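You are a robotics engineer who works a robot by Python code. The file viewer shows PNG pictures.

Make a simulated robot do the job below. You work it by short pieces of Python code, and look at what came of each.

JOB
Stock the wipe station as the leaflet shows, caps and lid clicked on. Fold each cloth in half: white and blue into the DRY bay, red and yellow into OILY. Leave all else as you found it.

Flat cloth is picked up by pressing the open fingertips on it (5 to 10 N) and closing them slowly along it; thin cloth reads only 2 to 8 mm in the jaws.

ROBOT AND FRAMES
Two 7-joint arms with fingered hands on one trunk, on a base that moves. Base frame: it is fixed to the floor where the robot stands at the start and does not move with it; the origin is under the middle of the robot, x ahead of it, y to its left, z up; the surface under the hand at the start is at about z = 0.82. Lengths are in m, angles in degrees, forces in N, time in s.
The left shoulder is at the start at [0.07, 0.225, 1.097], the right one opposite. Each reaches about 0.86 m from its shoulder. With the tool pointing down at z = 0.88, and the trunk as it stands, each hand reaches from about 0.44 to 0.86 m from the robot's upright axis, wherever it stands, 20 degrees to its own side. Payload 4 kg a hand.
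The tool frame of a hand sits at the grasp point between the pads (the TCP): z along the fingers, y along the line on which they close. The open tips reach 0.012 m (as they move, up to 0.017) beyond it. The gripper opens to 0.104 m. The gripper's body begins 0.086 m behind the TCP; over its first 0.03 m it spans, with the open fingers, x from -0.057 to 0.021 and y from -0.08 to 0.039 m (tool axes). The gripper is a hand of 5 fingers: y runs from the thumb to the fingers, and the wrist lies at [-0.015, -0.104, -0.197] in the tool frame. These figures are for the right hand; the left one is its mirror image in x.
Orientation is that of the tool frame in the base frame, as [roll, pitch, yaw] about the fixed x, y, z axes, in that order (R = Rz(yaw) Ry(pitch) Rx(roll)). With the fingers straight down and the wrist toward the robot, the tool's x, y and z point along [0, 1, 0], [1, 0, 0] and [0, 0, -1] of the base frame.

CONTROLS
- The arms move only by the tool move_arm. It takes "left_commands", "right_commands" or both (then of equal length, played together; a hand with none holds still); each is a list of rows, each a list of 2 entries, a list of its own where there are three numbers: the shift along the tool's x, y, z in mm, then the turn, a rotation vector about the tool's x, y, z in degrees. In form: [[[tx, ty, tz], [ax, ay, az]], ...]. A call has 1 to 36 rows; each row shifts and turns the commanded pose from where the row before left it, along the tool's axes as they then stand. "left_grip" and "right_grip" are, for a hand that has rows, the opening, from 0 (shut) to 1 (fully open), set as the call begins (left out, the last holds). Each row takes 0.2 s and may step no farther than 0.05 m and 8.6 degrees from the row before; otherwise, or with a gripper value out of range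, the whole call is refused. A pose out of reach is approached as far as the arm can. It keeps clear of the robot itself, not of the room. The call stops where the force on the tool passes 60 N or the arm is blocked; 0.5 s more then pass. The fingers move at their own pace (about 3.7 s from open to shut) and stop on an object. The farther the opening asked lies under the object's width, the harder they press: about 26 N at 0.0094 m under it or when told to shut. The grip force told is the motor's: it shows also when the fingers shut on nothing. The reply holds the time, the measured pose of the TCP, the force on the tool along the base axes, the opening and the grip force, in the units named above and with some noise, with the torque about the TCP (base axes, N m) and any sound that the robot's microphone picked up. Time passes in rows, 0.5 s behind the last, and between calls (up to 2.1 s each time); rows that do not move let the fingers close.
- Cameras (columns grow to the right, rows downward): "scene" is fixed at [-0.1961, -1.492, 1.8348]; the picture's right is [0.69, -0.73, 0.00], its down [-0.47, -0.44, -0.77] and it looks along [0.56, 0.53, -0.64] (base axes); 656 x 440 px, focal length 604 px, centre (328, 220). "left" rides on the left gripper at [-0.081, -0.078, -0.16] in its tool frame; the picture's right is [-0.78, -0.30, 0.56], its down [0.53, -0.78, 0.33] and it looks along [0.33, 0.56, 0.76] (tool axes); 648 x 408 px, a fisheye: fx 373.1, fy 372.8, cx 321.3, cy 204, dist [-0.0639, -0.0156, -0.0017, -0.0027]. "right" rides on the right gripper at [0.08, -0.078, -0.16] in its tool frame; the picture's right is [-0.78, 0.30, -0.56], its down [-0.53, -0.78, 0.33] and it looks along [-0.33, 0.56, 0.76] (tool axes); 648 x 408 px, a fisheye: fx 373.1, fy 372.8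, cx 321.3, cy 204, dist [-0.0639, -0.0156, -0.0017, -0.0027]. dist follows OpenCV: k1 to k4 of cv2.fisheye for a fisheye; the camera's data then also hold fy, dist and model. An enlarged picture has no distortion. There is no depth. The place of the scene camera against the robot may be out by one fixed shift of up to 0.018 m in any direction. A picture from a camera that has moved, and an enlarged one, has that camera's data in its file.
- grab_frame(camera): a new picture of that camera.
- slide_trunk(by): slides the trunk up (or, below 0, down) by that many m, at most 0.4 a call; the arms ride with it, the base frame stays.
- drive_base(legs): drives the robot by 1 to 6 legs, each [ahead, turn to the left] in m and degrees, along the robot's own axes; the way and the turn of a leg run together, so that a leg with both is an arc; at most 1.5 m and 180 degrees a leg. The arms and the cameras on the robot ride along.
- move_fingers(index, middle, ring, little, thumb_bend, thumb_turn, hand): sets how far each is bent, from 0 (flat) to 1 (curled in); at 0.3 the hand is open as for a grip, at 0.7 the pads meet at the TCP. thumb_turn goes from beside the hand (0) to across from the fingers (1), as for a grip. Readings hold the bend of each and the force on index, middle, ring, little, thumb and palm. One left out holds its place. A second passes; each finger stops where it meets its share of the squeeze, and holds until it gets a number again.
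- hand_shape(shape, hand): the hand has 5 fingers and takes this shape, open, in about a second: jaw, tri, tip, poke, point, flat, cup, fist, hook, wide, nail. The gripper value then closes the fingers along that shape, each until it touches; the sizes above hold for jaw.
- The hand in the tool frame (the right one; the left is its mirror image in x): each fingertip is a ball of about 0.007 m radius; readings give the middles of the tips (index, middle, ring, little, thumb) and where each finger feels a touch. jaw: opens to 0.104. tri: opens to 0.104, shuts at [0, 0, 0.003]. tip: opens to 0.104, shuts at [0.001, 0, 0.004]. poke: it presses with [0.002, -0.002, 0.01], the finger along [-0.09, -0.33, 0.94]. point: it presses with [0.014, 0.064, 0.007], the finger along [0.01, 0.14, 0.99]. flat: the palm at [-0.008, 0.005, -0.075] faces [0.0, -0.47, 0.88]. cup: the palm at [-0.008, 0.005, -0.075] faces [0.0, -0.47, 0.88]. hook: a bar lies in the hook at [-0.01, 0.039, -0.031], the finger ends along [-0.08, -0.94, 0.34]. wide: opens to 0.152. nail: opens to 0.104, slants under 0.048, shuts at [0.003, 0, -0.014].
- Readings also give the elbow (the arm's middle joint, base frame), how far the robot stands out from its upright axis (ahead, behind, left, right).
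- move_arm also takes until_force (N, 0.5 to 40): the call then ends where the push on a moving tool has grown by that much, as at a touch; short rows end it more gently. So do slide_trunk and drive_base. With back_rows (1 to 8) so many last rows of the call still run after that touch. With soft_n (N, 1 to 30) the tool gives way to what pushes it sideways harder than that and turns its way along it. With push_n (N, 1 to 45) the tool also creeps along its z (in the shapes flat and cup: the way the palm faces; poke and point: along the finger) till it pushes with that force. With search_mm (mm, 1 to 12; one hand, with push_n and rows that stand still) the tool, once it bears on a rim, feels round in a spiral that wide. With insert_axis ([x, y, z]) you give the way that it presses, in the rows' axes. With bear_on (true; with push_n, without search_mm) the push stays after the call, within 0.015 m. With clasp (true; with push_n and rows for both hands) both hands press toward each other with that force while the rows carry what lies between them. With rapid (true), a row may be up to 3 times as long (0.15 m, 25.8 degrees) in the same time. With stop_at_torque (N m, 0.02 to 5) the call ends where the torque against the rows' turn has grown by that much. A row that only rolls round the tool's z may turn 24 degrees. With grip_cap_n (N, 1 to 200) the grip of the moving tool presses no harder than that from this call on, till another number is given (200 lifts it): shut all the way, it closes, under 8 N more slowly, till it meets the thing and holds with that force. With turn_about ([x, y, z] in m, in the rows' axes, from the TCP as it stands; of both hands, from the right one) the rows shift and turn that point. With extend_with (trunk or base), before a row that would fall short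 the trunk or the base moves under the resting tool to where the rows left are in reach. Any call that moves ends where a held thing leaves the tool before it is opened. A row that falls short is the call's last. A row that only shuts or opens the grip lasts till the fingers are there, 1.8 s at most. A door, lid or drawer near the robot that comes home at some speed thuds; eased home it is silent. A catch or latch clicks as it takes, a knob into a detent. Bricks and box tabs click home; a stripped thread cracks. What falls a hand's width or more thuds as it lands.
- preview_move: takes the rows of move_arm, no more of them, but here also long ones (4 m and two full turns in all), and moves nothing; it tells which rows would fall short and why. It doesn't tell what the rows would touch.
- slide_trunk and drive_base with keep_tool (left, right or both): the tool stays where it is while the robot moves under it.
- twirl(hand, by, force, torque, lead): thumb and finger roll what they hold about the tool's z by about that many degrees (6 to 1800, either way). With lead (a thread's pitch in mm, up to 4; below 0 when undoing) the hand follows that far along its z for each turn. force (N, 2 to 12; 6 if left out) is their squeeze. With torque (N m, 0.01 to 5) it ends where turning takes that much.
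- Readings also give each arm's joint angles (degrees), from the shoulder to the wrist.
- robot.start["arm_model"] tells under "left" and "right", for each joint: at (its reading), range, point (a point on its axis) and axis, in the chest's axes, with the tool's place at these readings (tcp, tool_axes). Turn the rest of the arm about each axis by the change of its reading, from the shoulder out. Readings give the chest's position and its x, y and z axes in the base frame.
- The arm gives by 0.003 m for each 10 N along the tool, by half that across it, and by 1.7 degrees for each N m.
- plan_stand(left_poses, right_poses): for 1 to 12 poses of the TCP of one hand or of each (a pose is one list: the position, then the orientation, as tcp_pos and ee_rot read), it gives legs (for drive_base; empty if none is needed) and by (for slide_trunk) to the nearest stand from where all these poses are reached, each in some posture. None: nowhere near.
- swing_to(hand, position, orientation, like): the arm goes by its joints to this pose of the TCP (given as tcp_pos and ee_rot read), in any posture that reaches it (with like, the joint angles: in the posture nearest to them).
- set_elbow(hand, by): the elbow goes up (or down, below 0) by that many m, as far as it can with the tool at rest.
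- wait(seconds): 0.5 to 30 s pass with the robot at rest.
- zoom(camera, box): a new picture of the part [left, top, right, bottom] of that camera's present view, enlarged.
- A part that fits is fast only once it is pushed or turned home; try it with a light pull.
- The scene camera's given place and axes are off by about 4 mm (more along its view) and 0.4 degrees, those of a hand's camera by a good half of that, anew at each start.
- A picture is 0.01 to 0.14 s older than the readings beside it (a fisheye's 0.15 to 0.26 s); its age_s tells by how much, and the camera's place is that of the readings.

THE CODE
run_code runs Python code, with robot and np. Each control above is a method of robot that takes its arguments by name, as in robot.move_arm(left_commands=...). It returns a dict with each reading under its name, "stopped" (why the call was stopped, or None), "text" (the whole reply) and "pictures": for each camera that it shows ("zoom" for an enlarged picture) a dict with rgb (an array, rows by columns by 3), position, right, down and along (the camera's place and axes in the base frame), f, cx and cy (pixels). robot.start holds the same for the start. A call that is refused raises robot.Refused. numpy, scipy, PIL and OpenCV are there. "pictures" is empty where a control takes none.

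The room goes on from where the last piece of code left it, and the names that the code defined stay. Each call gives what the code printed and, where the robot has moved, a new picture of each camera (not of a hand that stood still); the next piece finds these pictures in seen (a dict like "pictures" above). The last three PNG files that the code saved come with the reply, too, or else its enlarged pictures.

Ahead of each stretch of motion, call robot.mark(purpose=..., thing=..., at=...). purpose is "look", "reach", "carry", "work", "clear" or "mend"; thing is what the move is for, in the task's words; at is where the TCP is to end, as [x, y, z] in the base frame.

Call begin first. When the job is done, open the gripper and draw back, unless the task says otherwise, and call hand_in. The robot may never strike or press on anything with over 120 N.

Request:
begin()

```text
The code runs in /workdir/runs/start0.
time: 0.0
left_tcp_pos: [0.6045, -0.0437, 1.0795]
left_ee_rot: [180.0, 0.0, 90.0]
left_ft_force: [0.0, 0.0, 0.0]
left_ft_torque: [0.0, 0.0, 0.0]
left_gripper_width: 0.1037
left_finger_force: 0.1
left_shape: jaw
left_bend: [0.3, 0.3, 0.3, 0.3, 0.3, 0.97]
left_finger forces: [0.0, 0.0, 0.0, 0.0, 0.1, 0.0]
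left_fingertips: [[-0.006, 0.0586, 0.003], [0.0112, 0.0588, 0.0037], [0.0278, 0.0596, 0.0003], [0.0428, 0.0572, -0.0196], [0.0005, -0.059, 0.0019]]
left_joint angles: [108.2, 7.6, -83.4, 75.6, -109.0, 89.1, -113.0]
left_elbow: [0.383, 0.249, 1.202]
right_tcp_pos: [0.3649, -0.4898, 1.0189]
right_ee_rot: [180.0, -0.1, 90.0]
right_ft_force: [0.0, 0.0, 0.0]
right_ft_torque: [0.0, 0.0, 0.0]
right_gripper_width: 0.1037
right_finger_force: 0.0
right_shape: jaw
right_bend: [0.3, 0.3, 0.3, 0.3, 0.3, 0.97]
right_finger forces: [0.1, 0.0, 0.1, 0.0, 0.1, 0.0]
right_fingertips: [[0.0056, 0.0581, 0.0029], [-0.0112, 0.0584, 0.0038], [-0.0281, 0.0585, 0.0001], [-0.0431, 0.0573, -0.019], [0.0, -0.0583, 0.0022]]
right_joint angles: [44.6, 126.4, -43.2, 119.2, 113.7, -47.1, 3.0]
right_elbow: [-0.05, -0.499, 1.239]
trunk travel left (down, up): [-0.592, 0.348]
robot x, y, heading: [0.0016, -0.0026, 0.1]
stands out: [0.68, 0.27, 0.32, 0.57]
chest position: [0.0002, -0.0002, 1.0974]
chest axes: [[1.0, 0.0, -0.0001], [0.0, 1.0, 0.0002], [0.0001, -0.0002, 1.0]]
at 0 s; pictures: scene, right, left
```

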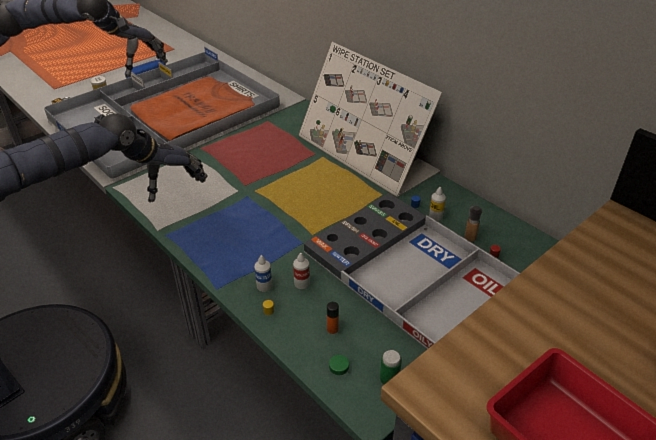

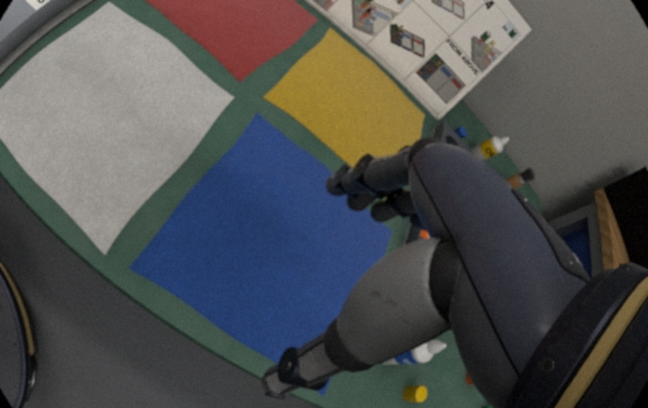

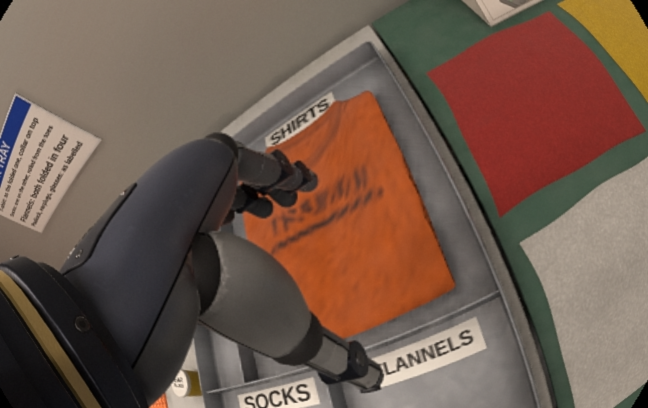

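```python
from PIL import Image
import cv2, json
def save(p,name):
    Image.fromarray(p['rgb'].astype(np.uint8)).save(name)
print(robot.start.keys())
r=robot.zoom(camera='scene',box=[295,35,445,200]); z1=r['pictures']['zoom']; save(z1,'z1.png')
print({k:v for k,v in z1.items() if k!='rgb'}, z1['rgb'].shape)
r=robot.zoom(camera='scene',box=[295,175,535,355]); z2=r['pictures']['zoom']; save(z2,'z2.png')
r=robot.zoom(camera='scene',box=[230,235,430,400]); z3=r['pictures']['zoom']; save(z3,'z3.png')
print(robot.start['arm_model'])
```

```text
dict_keys(['stopped', 'text', 'time', 'left_tcp_pos', 'left_ee_rot', 'left_ft_force', 'left_ft_torque', 'left_gripper_width', 'left_finger_force', 'left_shape', 'left_bend', 'left_finger forces', 'left_fingertips', 'left_joint angles', 'left_elbow', 'right_tcp_pos', 'right_ee_rot', 'right_ft_force', 'right_ft_torque', 'right_gripper_width', 'right_finger_force', 'right_shape', 'right_bend', 'right_finger forces', 'right_fingertips', 'right_joint angles', 'right_elbow', 'trunk travel left (down, up)', 'robot x, y, heading', 'stands out', 'chest position', 'chest axes', 'pictures', 'arm_model'])
{'position': array([-0.1961, -1.492 ,  1.8348]), 'right': array([ 0.6866, -0.727 ,  0.    ]), 'down': array([-0.4656, -0.4397, -0.7681]), 'along': array([ 0.5584,  0.5274, -0.6404]), 'f': 1611.9, 'cx': 216.0, 'cy': 493.3, 'age_s': 0.015} (440, 656, 3)
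{'left': {'at': [108.18, 7.65, -83.38, 75.56, -109.03, 89.14, -113.0], 'range': [[-66.0, 170.0], [-23.0, 147.0], [-147.0, 147.0], [2.0, 144.0], [-164.0, 164.0], [-115.0, 115.0], [-172.0, 172.0]], 'point': [[0.0698, 0.1552, 0.0], [0.0698, 0.2252, 0.0], [0.1631, 0.2384, 0.0307], [0.3824, 0.2495, 0.1051], [0.432, 0.1657, 0.1325], [0.4998, -0.0283, 0.1796], [0.5329, -0.0283, 0.1357]], 'axis': [[0.0, -1.0, 0.0002], [-0.3121, 0.0002, 0.95], [-0.9416, -0.1331, -0.3093], [0.3246, -0.1145, -0.9389], [-0.3215, 0.9202, -0.2234], [0.735, 0.3912, 0.5538], [-0.6017, -0.0001, 0.7987]], 'slides': [False, False, False, False, False, False, False], 'tcp': [0.6042, -0.0433, -0.0176], 'tool_axes': [[-0.0005, 1.0, -0.0003], [1.0, 0.0005, -0.0001], [-0.0001, -0.0003, -1.0]]}, 'right': {'at': [44.63, 126.42, -43.23, 119.22, 113.74, -47.14, 2.98], 'range': [[-66.0, 170.0], [-23.0, 147.0], [-147.0, 147.0], [2.0, 144.0], [-164.0, 164.0], [-115.0, 115.0], [-172.0, 172.0]], 'point': [[0.0698, -0.1548, 0.0001], [0.0698, -0.2248, 0.0001], [0.0285, -0.3044, 0.042], [-0.0497, -0.4984, 0.142], [0.0505, -0.5127, 0.1405], [0.26, -0.5047, 0.119], [0.2932, -0.5046, 0.0751]], 'axis': [[0.0, -1.0, 0.0002], [-0.7116, -0.0001, -0.7026], [-0.4172, -0.8046, 0.4227], [0.0754, 0.4328, 0.8983], [0.9941, 0.038, -0.1017], [0.0412, -0.9987, 0.0296], [0.6025, 0.0012, -0.7981]], 'slides': [False, False, False, False, False, False, False], 'tcp': [0.3646, -0.4894, -0.0781], 'tool_axes': [[0.0003, 1.0, 0.0018], [1.0, -0.0003, 0.0009], [0.0009, 0.0018, -1.0]]}}
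at 0 s; pictures: z1.png, z2.png, z3.png
```

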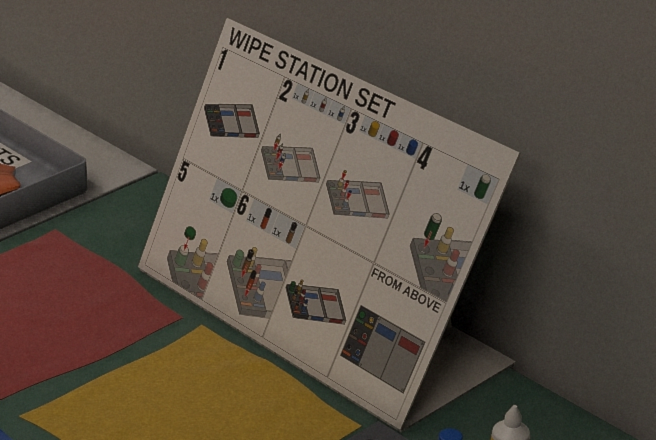

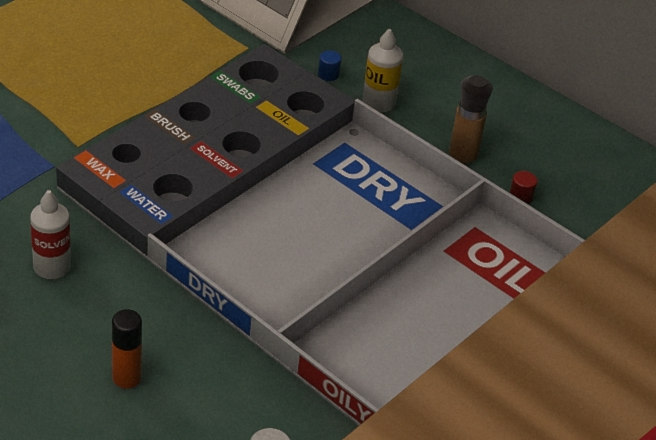

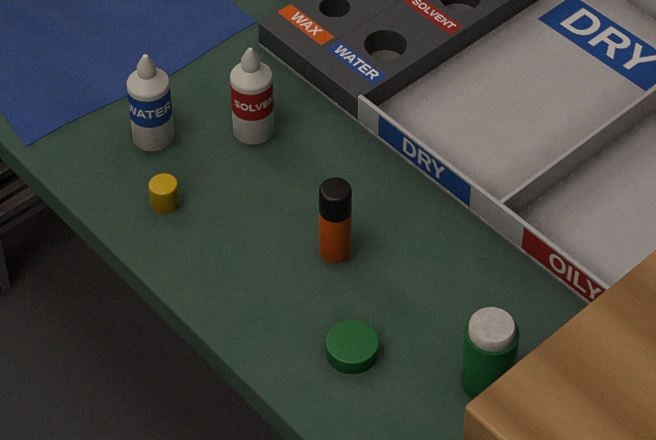

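```python
def Z(cam,box,name,gain=1.0):
    r=robot.zoom(camera=cam,box=box); z=r['pictures']['zoom']
    im=np.clip(z['rgb'].astype(float)*gain,0,255).astype(np.uint8)
    Image.fromarray(im).save(name); return z
def Zavg(cam,box,name,n=4,gain=1.0,up=1):
    a=[robot.zoom(camera=cam,box=box)['pictures']['zoom'] for i in range(n)]
    z=dict(a[0]); z['rgb']=np.mean([x['rgb'].astype(float) for x in a],0)
    im=np.clip(z['rgb']*gain,0,255).astype(np.uint8)
    if up!=1: im=cv2.resize(im,None,fx=up,fy=up,interpolation=cv2.INTER_CUBIC)
    if name: Image.fromarray(im).save(name)
    return z
a=Zavg('scene',[335,55,405,115],'z1.png',gain=1.7,up=1.6)
a=Zavg('scene',[305,92,385,160],'z2.png',gain=1.7,up=1.6)
a=Zavg('scene',[365,85,440,185],'z3.png',gain=1.7,up=1.6)
```

```text
at 0 s; pictures: z1.png, z2.png, z3.png
```

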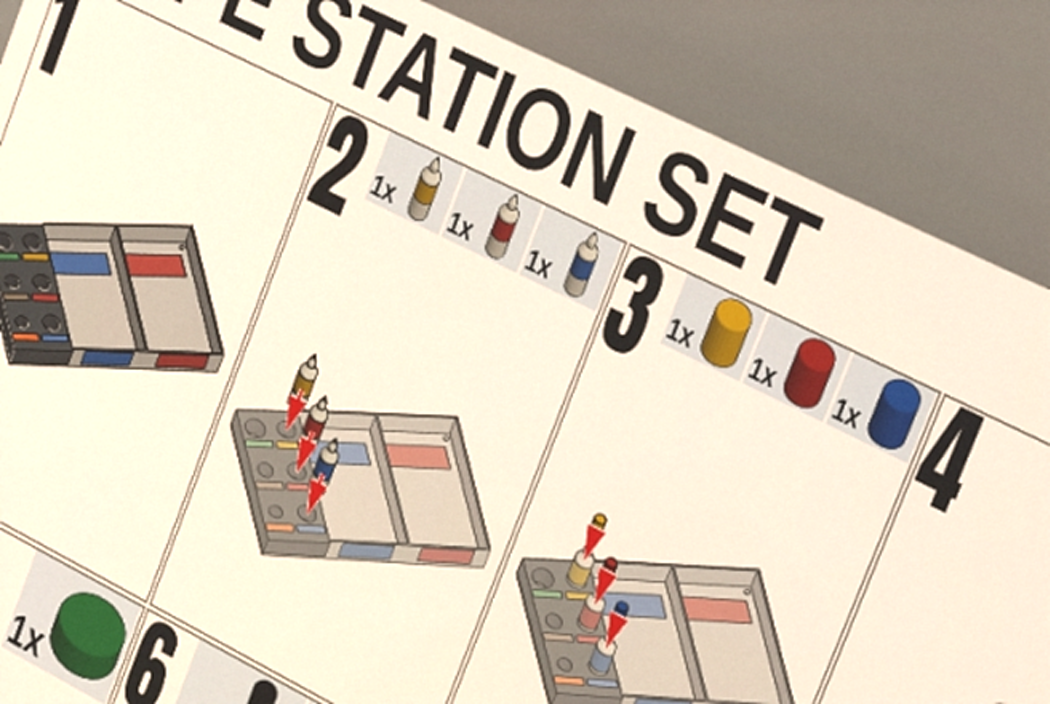

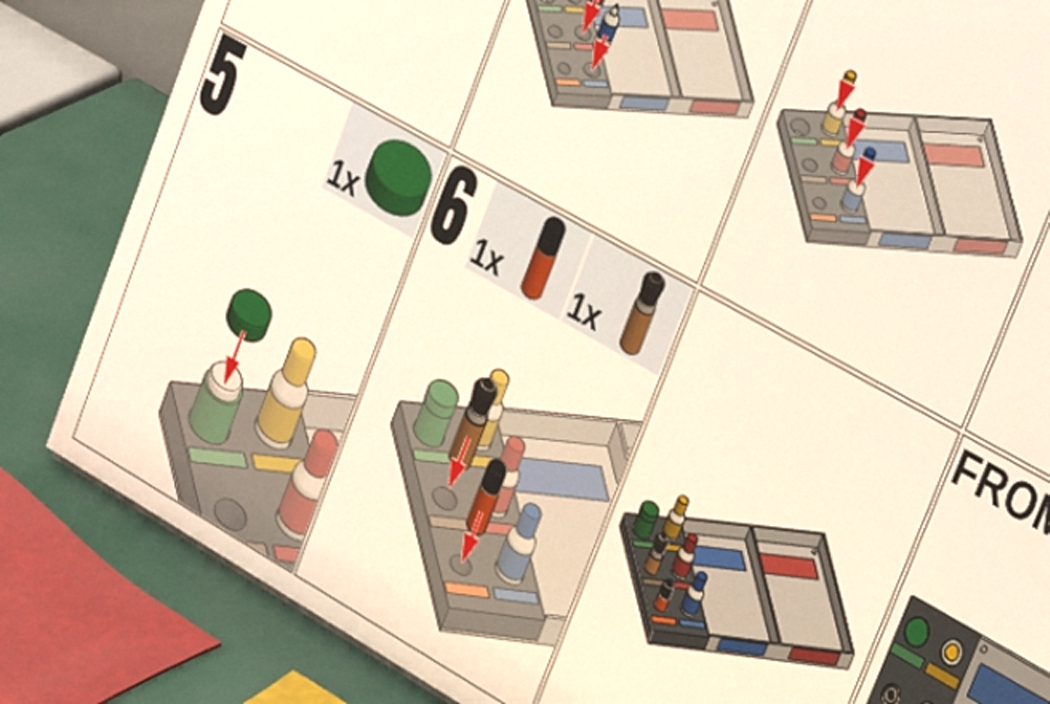

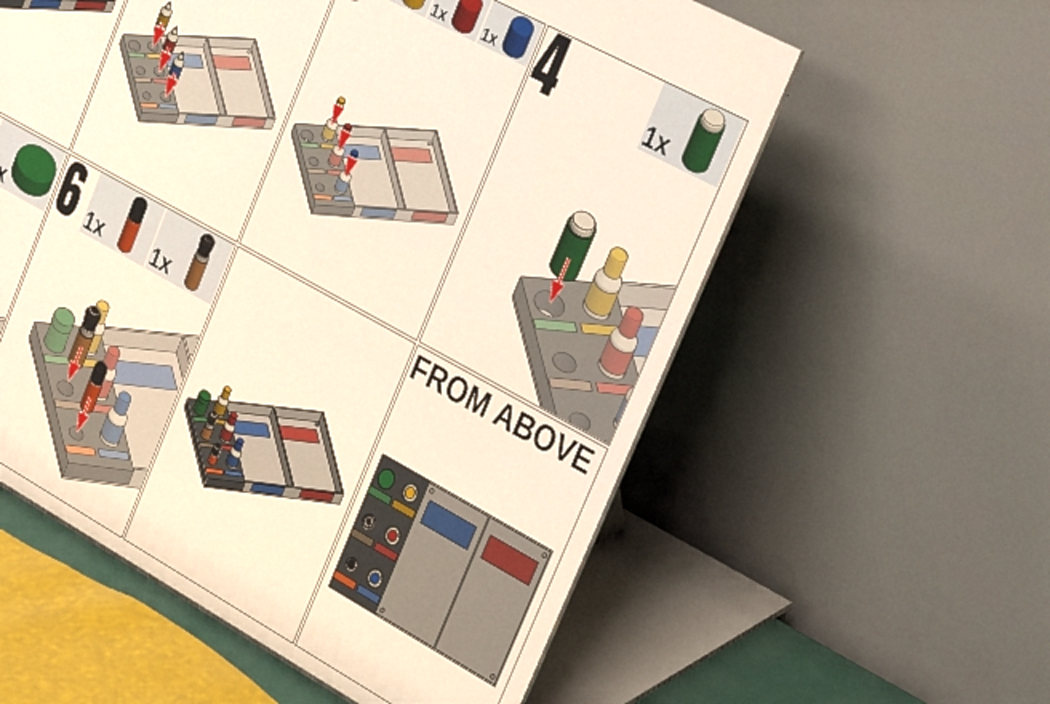

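```python
from scipy.spatial.transform import Rotation as Rot
from scipy.optimize import least_squares
np.set_printoptions(precision=4,suppress=True,linewidth=160)
P0=robot.start['pictures']
for k in P0: print(k,{a:b for a,b in P0[k].items() if a!='rgb'})
def ray(p,u,v):
    if 'dist' in p and p.get('dist') is not None:
        K=np.array([[p['f'],0,p['cx']],[0,p.get('fy',p['f']),p['cy']],[0,0,1.]])
        x=cv2.fisheye.undistortPoints(np.array([[[u,v]]],float),K,np.array(p['dist'],float)).ravel()
    else: x=[(u-p['cx'])/p['f'],(v-p['cy'])/p['f']]
    d=np.array(p['right'])*x[0]+np.array(p['down'])*x[1]+np.array(p['along'])
    return np.array(p['position'],float),d/np.linalg.norm(d)
def hit(p,u,v,z):
    o,d=ray(p,u,v); return o+d*(z-o[2])/d[2]
def proj(p,X):
    X=np.atleast_2d(np.array(X,float))-np.array(p['position'])
    c=np.stack([X@np.array(p['right']),X@np.array(p['down']),X@np.array(p['along'])],1)
    if 'dist' in p and p.get('dist') is not None:
        r=np.hypot(c[:,0],c[:,1]); th=np.arctan2(r,c[:,2]); k=p['dist']
        td=th*(1+k[0]*th**2+k[1]*th**4+k[2]*th**6+k[3]*th**8)
        td=np.where(th>1.45,1e3,td)
        return np.stack([p['cx']+p['f']*td*c[:,0]/(r+1e-12),p['cy']+p.get('fy',p['f'])*td*c[:,1]/(r+1e-12)],1)
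    return np.stack([p['cx']+p['f']*c[:,0]/c[:,2],p['cy']+p['f']*c[:,1]/c[:,2]],1)
def tri(obs):
    A=np.zeros((3,3));b=np.zeros(3);rs=[ray(*o) for o in obs]
    for o,d in rs:
        M=np.eye(3)-np.outer(d,d);A+=M;b+=M@o
    X=np.linalg.solve(A,b)
    return X,[float(np.linalg.norm(np.cross(X-o,d))) for o,d in rs]
def ortho(p,z,xr,yr,res,name=None,gain=1.3,grid=0.05):
    xs=np.arange(xr[1],xr[0],-res); ys=np.arange(yr[1],yr[0],-res)
    Y,X=np.meshgrid(ys,xs)
    uv=proj(p,np.stack([X.ravel(),Y.ravel(),np.full(X.size,z)],1)).reshape(*X.shape,2).astype(np.float32)
    im=cv2.remap(np.clip(p['rgb'].astype(np.float32)*gain,0,255).astype(np.uint8),uv[...,0],uv[...,1],cv2.INTER_CUBIC)
    if grid:
        ov=im.copy()
        for x in np.arange(np.ceil(xr[0]/grid)*grid,xr[1],grid):
            r=int(round((xr[1]-x)/res)); cv2.line(ov,(0,r),(im.shape[1],r),(255,255,0),1)
        for y in np.arange(np.ceil(yr[0]/grid)*grid,yr[1],grid):
            c=int(round((yr[1]-y)/res)); cv2.line(ov,(c,0),(c,im.shape[0]),(255,255,0),1)
        im=cv2.addWeighted(im,0.75,ov,0.25,0)
        for x in np.arange(np.ceil(xr[0]/grid)*grid,xr[1],grid):
            r=int(round((xr[1]-x)/res)); cv2.putText(im,'%.2f'%x,(0,r),0,0.38,(0,255,255),1)
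        for y in np.arange(np.ceil(yr[0]/grid)*grid,yr[1],grid):
            c=int(round((yr[1]-y)/res)); cv2.putText(im,'%.2f'%y,(c-14,12),0,0.35,(0,255,255),1)
    if name: Image.fromarray(im).save(name)
    return im
ortho(P0['scene'],0.82,(0.15,1.05),(-1.35,0.0),0.00115,'o1.png',grid=0.1)
ortho(P0['right'],0.82,(0.15,1.05),(-1.35,0.0),0.00115,'o2.png',grid=0.1)
S=P0['scene'];Rr=P0['right'];L=P0['left']
print(tri([(S,157,230),(Rr,106,254)]), tri([(S,165,234),(Rr,132,269)]),tri([(S,248,196),(Rr,258,114)]),tri([(S,238,191),(Rr,234,97),]),tri([(S,255,191),(Rr,264,97)]))
print(tri([(S,201,149),(L,499,215)]),tri([(S,245,186),(Rr,241,81),(L,645,131)]))
```

```text
scene {'position': array([-0.1961, -1.492 ,  1.8348]), 'right': array([ 0.6866, -0.727 ,  0.    ]), 'down': array([-0.4656, -0.4397, -0.7681]), 'along': array([ 0.5584,  0.5274, -0.6404]), 'f': 604.4, 'cx': 328.0, 'cy': 220.0, 'age_s': 0.015}
right {'position': array([ 0.2866, -0.4093,  1.1782]), 'right': array([ 0.2956, -0.7771,  0.5555]), 'down': array([-0.7766, -0.5342, -0.334 ]), 'along': array([ 0.5563, -0.3327, -0.7615]), 'f': 373.1, 'cx': 321.3, 'cy': 204.0, 'fy': 372.8, 'dist': array([-0.0639, -0.0156, -0.0017, -0.0027]), 'model': 'fisheye', 'age_s': 0.206}
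left {'position': array([ 0.5267, -0.1251,  1.2388]), 'right': array([-0.2955, -0.7764, -0.5566]), 'down': array([-0.7775,  0.5341, -0.3322]), 'along': array([ 0.5552,  0.3346, -0.7614]), 'f': 373.1, 'cx': 321.3, 'cy': 204.0, 'fy': 372.8, 'dist': array([-0.0639, -0.0156, -0.0017, -0.0027]), 'model': 'fisheye', 'age_s': 0.198}
(array([ 0.3532, -0.3768,  0.8311]), [0.001485414410153567, 0.0014854144101536467]) (array([ 0.356 , -0.4063,  0.8329]), [0.0003370391026759165, 0.00033703910267604987]) (array([ 0.6023, -0.4373,  0.8302]), [0.0016690040959034577, 0.0016690040959033384]) (array([ 0.5998, -0.3996,  0.8309]), [3.474807310113033e-05, 3.4748073100876596e-05]) (array([ 0.6332, -0.4315,  0.8284]), [0.000620963720594362, 0.0006209637205940673])
(array([ 0.6697, -0.146 ,  0.8232]), [0.0031768818622459325, 0.003176881862246023]) (array([ 0.6356, -0.3912,  0.825 ]), [0.00311345628515196, 0.0024796584944644035, 0.0026689931896154034])
at 0 s; pictures: o1.png, o2.png
```

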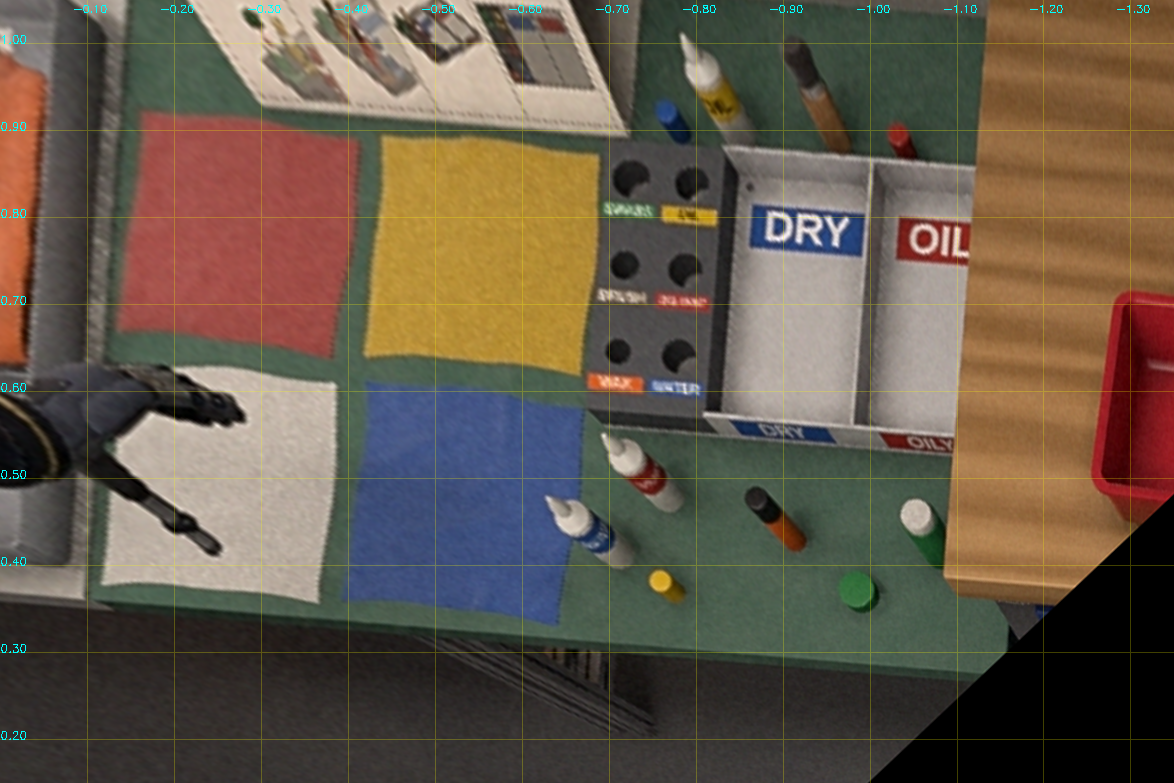

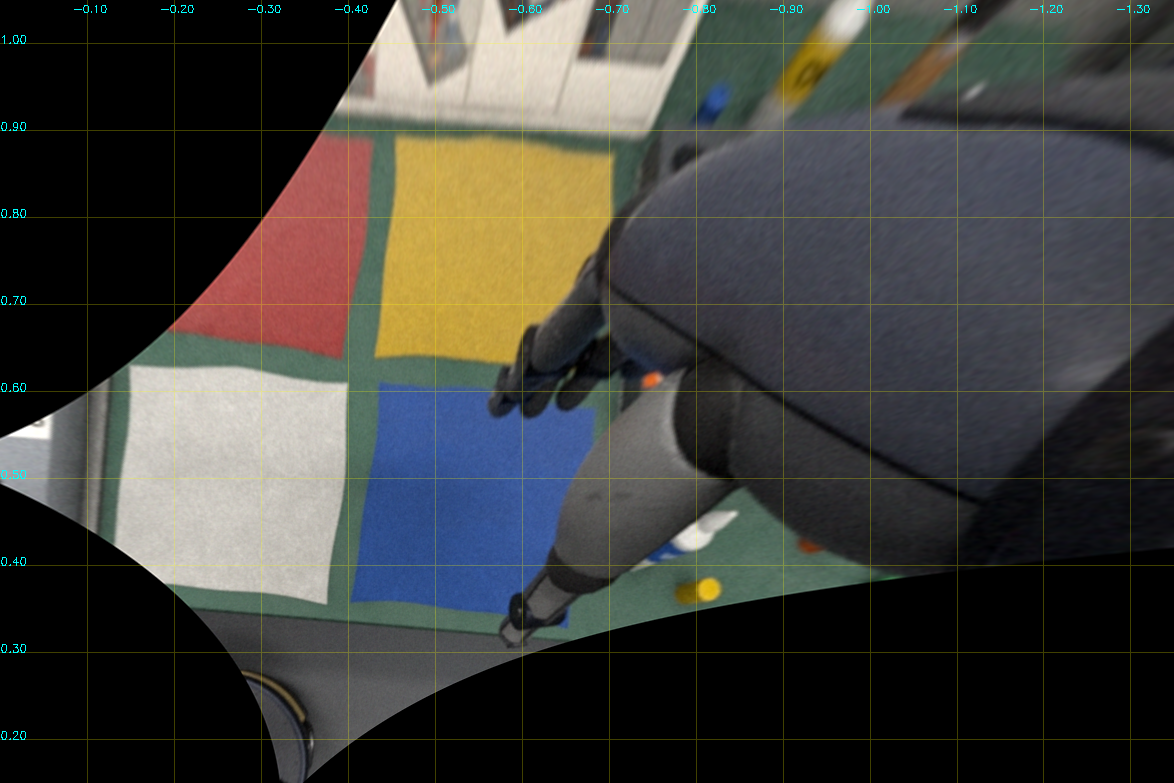

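```python
zr1=Zavg('right',[430,90,648,290],'z1.png',gain=1.6,up=1.5)
zs1=Zavg('scene',[0,220,330,440],'z2.png',gain=1.8,up=1.5)
zs2=Zavg('scene',[330,110,656,440],'z3.png',gain=1.8,up=1.5)
for z in (zr1,zs1,zs2): print({a:b for a,b in z.items() if a!='rgb'},z['rgb'].shape)
```

```text
{'position': array([ 0.2866, -0.4093,  1.1782]), 'right': array([ 0.2956, -0.7771,  0.5555]), 'down': array([-0.7766, -0.5342, -0.334 ]), 'along': array([ 0.5563, -0.3327, -0.7615]), 'f': 529.7, 'cx': -160.1, 'cy': 363.3, 'age_s': 0.206} (648, 648, 3)
{'position': array([-0.1961, -1.492 ,  1.8348]), 'right': array([ 0.6866, -0.727 ,  0.    ]), 'down': array([-0.4656, -0.4397, -0.7681]), 'along': array([ 0.5584,  0.5274, -0.6404]), 'f': 1201.6, 'cx': 652.0, 'cy': 2.7, 'age_s': 0.015} (440, 656, 3)
{'position': array([-0.1961, -1.492 ,  1.8348]), 'right': array([ 0.6866, -0.727 ,  0.    ]), 'down': array([-0.4656, -0.4397, -0.7681]), 'along': array([ 0.5584,  0.5274, -0.6404]), 'f': 805.9, 'cx': 218.7, 'cy': 146.7, 'age_s': 0.015} (440, 656, 3)
at 0 s; pictures: z1.png, z2.png, z3.png
```

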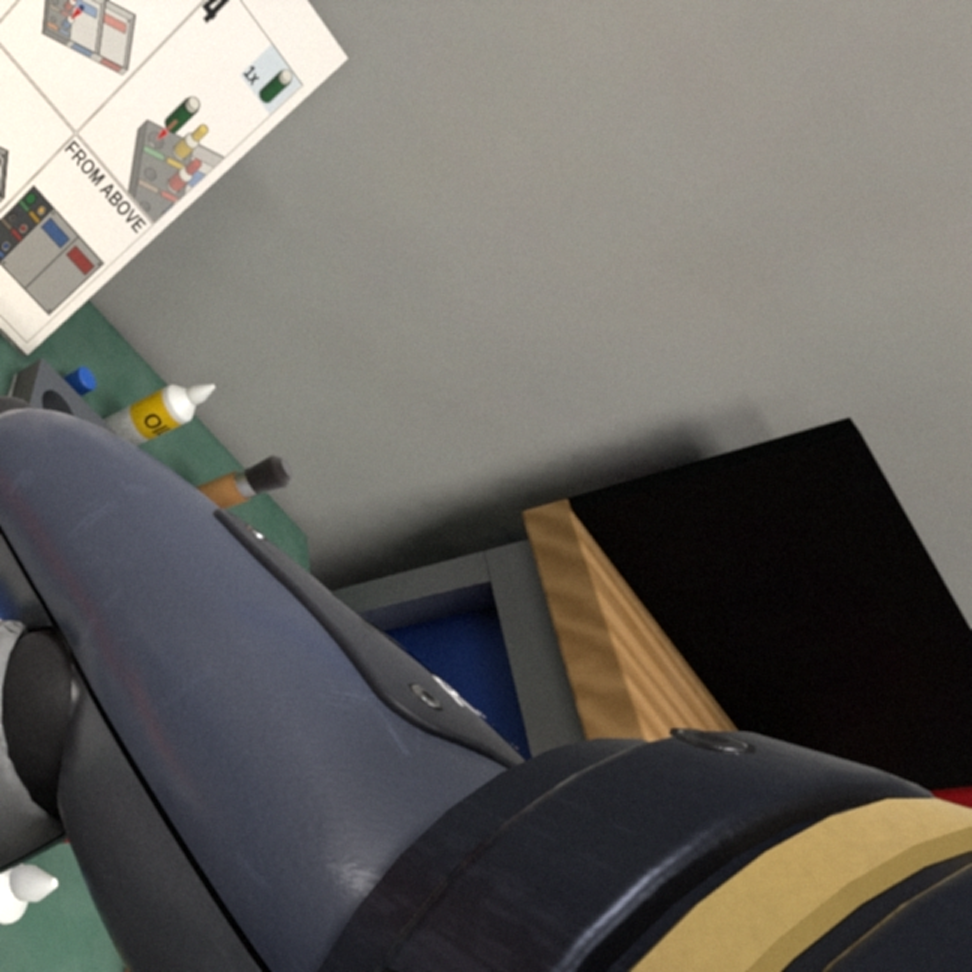

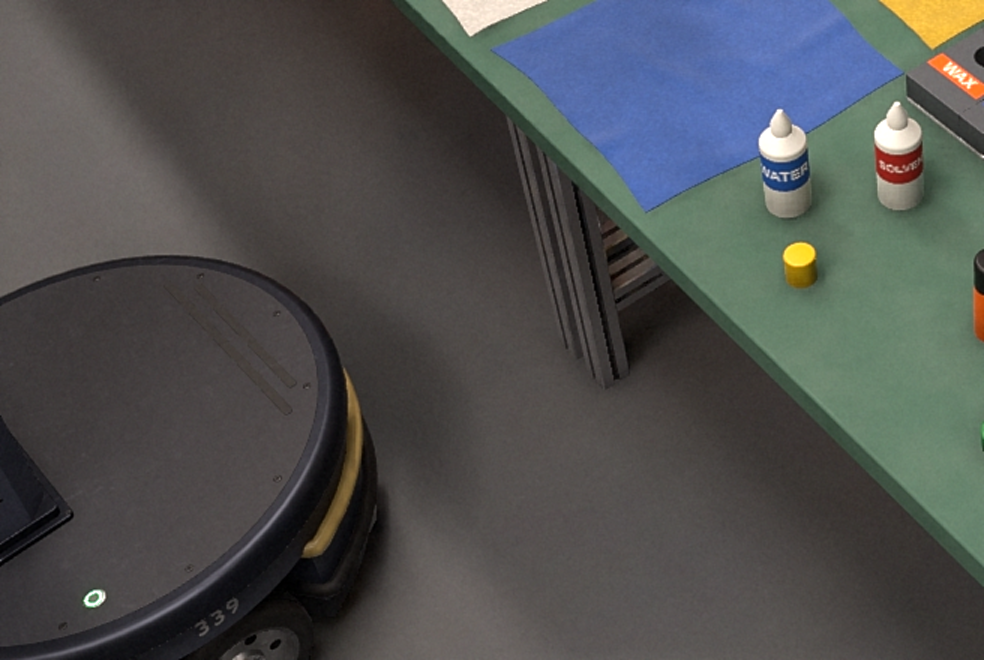

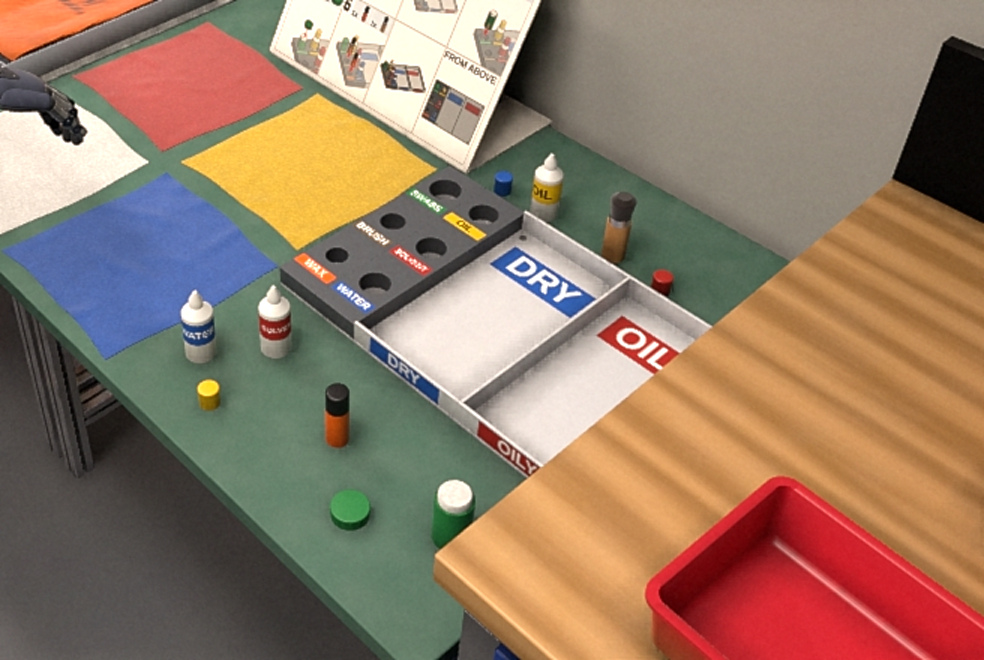

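```python
s=1.5
print('bench far corner top',tri([(zr1,569/s,499/s),(zs2,891/s,181/s)]))
print('panel top',tri([(zr1,850/s,419/s),(zs2,945/s,40/s)]))
print('oil tip',tri([(zr1,215/s,386/s),(zs2,552/s,154/s)]))
print('blue cap top',tri([(zr1,88/s,379/s),(zs2,504/s,177/s)]))
print('brush top',tri([(zr1,282/s,470/s),(zs2,623/s,199/s)]))
print('water tip',tri([(zr1,58/s,884/s),(zs2,195/s,291/s)]))
print('leaflet tr',tri([(zr1,347/s,58/s),(z1,518,152)]))
print('leaflet tl',hit(z1,226,18,1.05))
print('leaflet br',tri([(zr1,27/s,352/s),(z1,403,428)]))
print('table far corner',tri([(zr1,308/s,545/s),(zs2,790/s,262/s)]))
for h in (1.05,1.08,1.1): print(h,hit(zs2,436/s,556/s,h))
print('leg foot',hit(zs1,607/s,385/s,0),hit(zs1,575/s,357/s,0))
print('table corner',hit(zs2,425/s,660/s,0.825),hit(zs2,462/s,640/s,0.825))
# fingertips in the scene camera
def R_of(rpy): return Rot.from_euler('xyz',rpy,degrees=True).as_matrix()
st=robot.start
zs=Zavg('scene',[130,135,225,210],None,n=3)
im=cv2.resize(np.clip(zs['rgb']*2.2,0,255).astype(np.uint8),None,fx=1.5,fy=1.5)
for t in st['right_fingertips']:
    X=np.array(st['right_tcp_pos'])+R_of(st['right_ee_rot'])@np.array(t); u=proj(zs,X)[0]*1.5
    cv2.circle(im,(int(u[0]),int(u[1])),int(0.007*zs['f']/1.45*1.5),(255,0,0),1)
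Image.fromarray(im).save('z1.png')
zs=Zavg('scene',[100,20,195,95],None,n=3)
im=cv2.resize(np.clip(zs['rgb']*2.2,0,255).astype(np.uint8),None,fx=1.5,fy=1.5)
for t in st['left_fingertips']:
    X=np.array(st['left_tcp_pos'])+R_of(st['left_ee_rot'])@np.array(t); u=proj(zs,X)[0]*1.5
    cv2.circle(im,(int(u[0]),int(u[1])),int(0.007*zs['f']/1.8*1.5),(255,0,0),1)
Image.fromarray(im).save('z2.png')
```

```text
bench far corner top (array([ 0.9598, -1.2286,  1.0428]), [0.0040283244106375645, 0.0040283244106375515])
panel top (array([ 0.9632, -1.229 ,  1.2115]), [0.00013420004885517865, 0.00013420004885507876])
oil tip (array([ 0.8808, -0.8607,  0.9261]), [0.0018107670470369664, 0.0018107670470368456])
blue cap top (array([ 0.8829, -0.7927,  0.8523]), [0.001859700840911756, 0.0018597008409117642])
brush top (array([ 0.8719, -0.9715,  0.9205]), [0.001540276613131875, 0.0015402766131318048])
water tip (array([ 0.4088, -0.7198,  0.9247]), [0.00014499449071955157, 0.00014499449071979012])
leaflet tr (array([ 1.0155, -0.7457,  1.0953]), [0.0025905434091540434, 0.0025905434091542195])
leaflet tl [ 1.131  -0.2547  1.05  ]
leaflet br (array([ 0.8817, -0.7355,  0.8325]), [0.0019942393281180706, 0.001994239328117953])
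table far corner (array([ 0.9527, -1.1576,  0.8631]), [0.015148630706222, 0.01514863070622212])
1.05 [ 0.2546 -1.1792  1.05  ]
1.08 [ 0.2373 -1.1912  1.08  ]
1.1 [ 0.2258 -1.1992  1.1   ]
leg foot [ 0.5323 -0.1569  0.    ] [ 0.5317 -0.091   0.    ]
table corner [ 0.2913 -1.1527  0.825 ] [ 0.3301 -1.1647  0.825 ]
at 0 s; pictures: z1.png, z2.png
```

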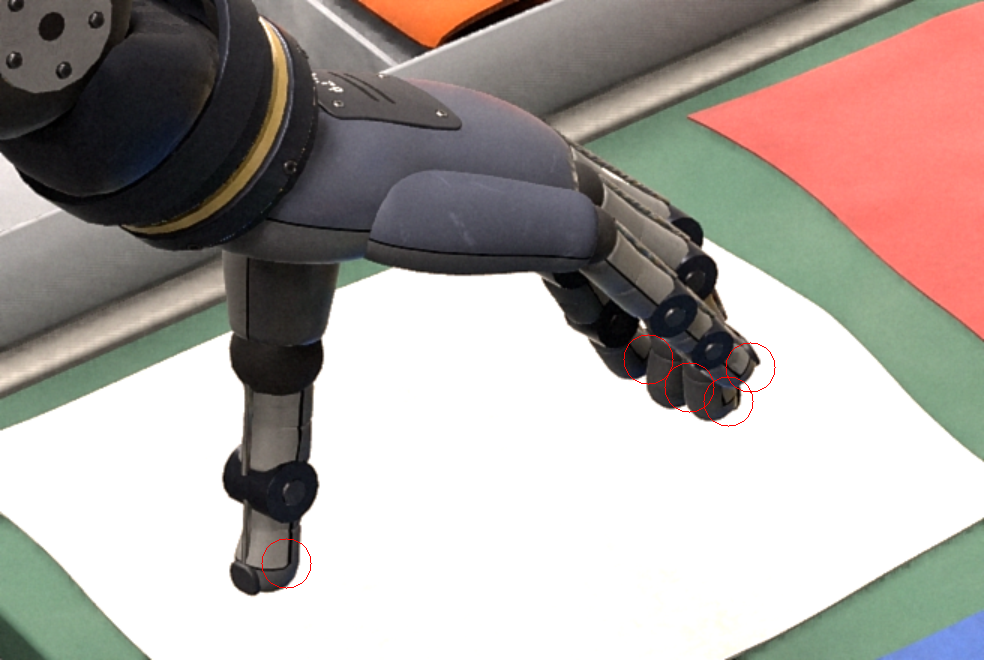

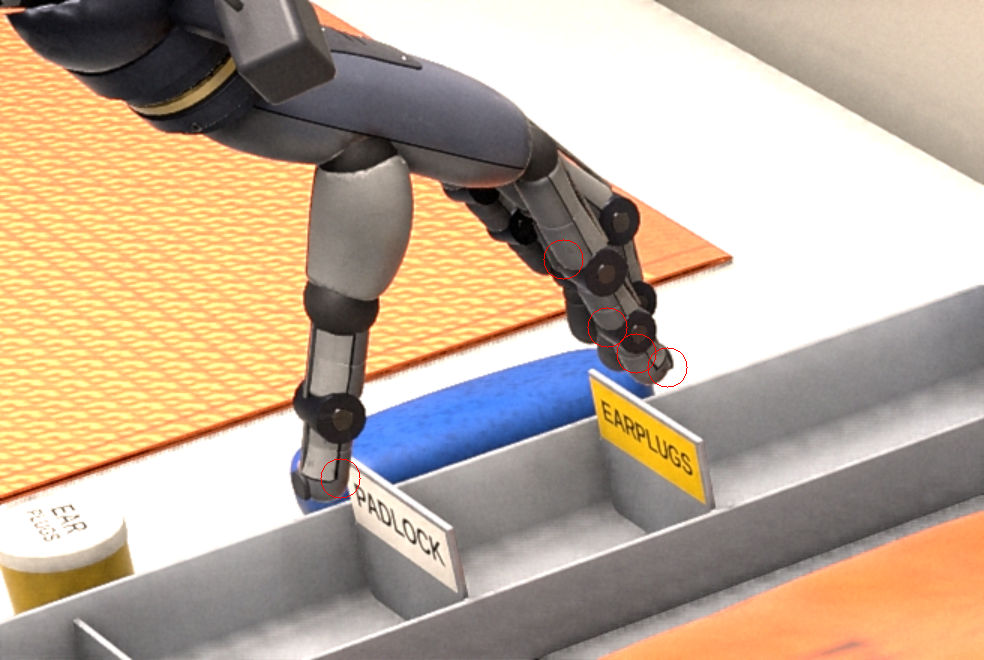

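```python
zA=Zavg('scene',[232,245,342,319],'z1.png',gain=1.8,up=2,n=5)
zB=Zavg('scene',[305,295,415,390],'z2.png',gain=1.8,up=2,n=5)
zC=Zavg('scene',[400,182,510,262],'z3.png',gain=1.8,up=2,n=5)
for z in (zA,zB,zC): print(z['f'],z['rgb'].shape)
```

```text
3594.0 (440, 656, 3)
2799.5 (440, 656, 3)
3324.4 (440, 656, 3)
at 0 s; pictures: z1.png, z2.png, z3.png
```

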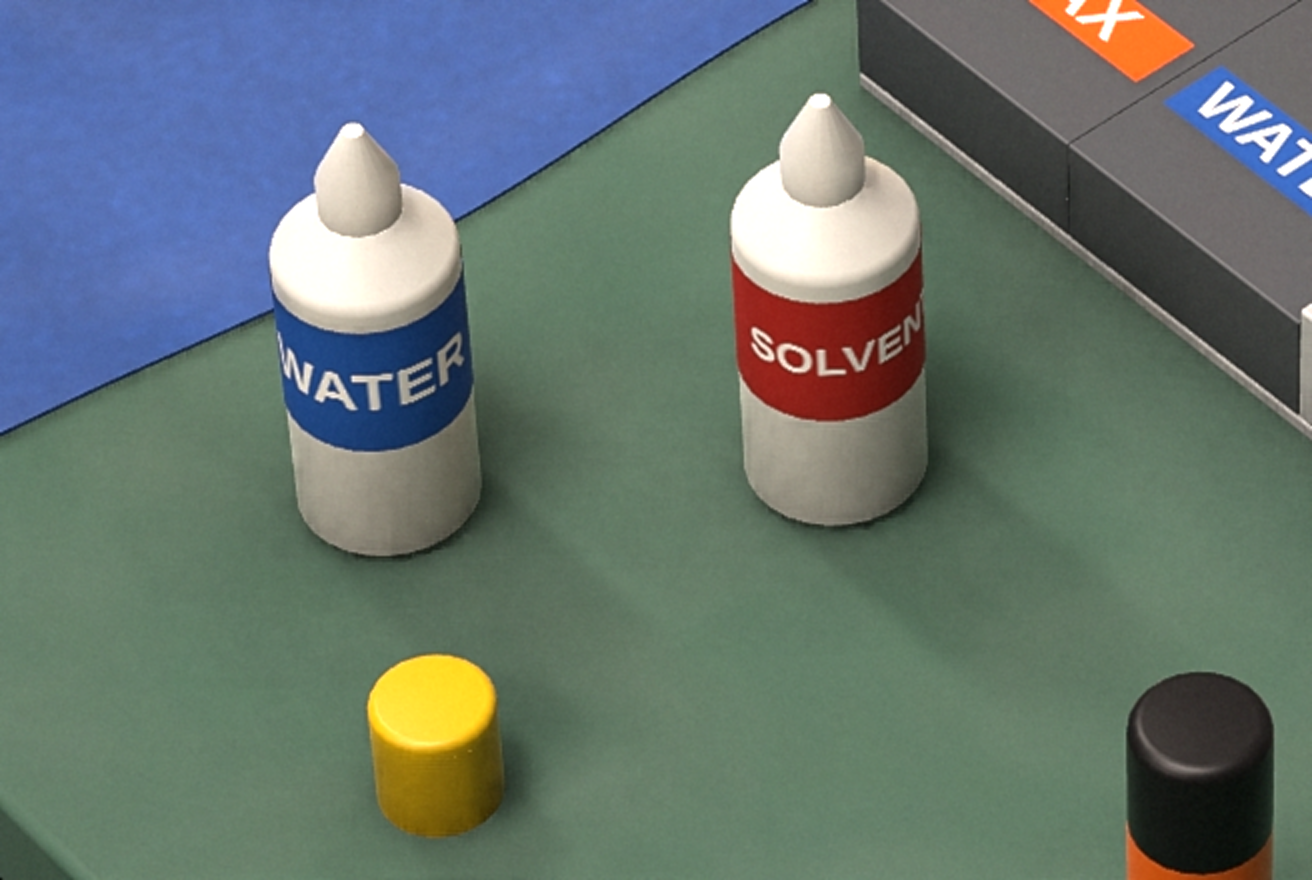

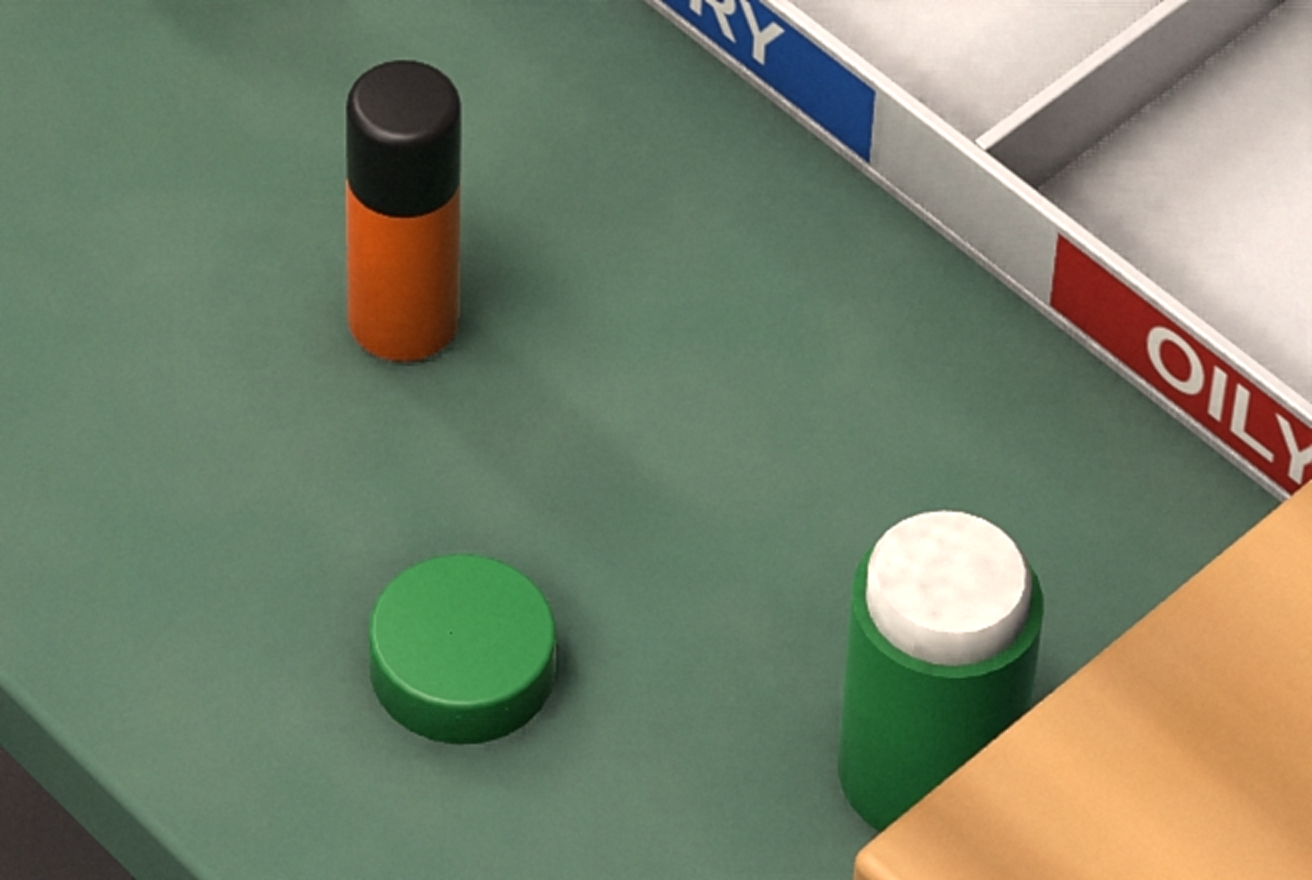

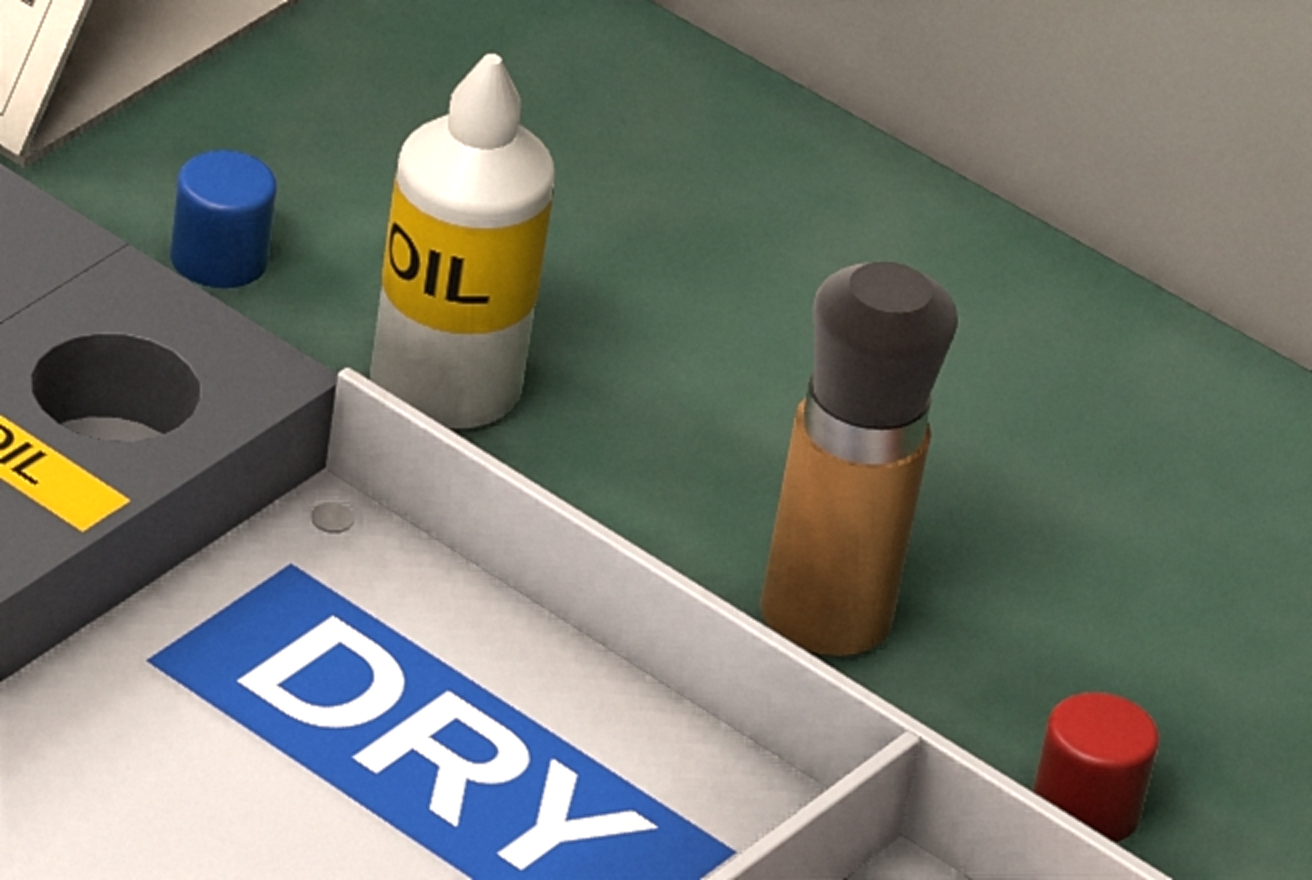

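```python
zD=Zavg('scene',[300,188,430,278],'z1.png',gain=2.6,up=2,n=6)
zE=Zavg('scene',[335,205,535,350],'z2.png',gain=1.8,up=2,n=4)
```

```text
at 0 s; pictures: z1.png, z2.png
```

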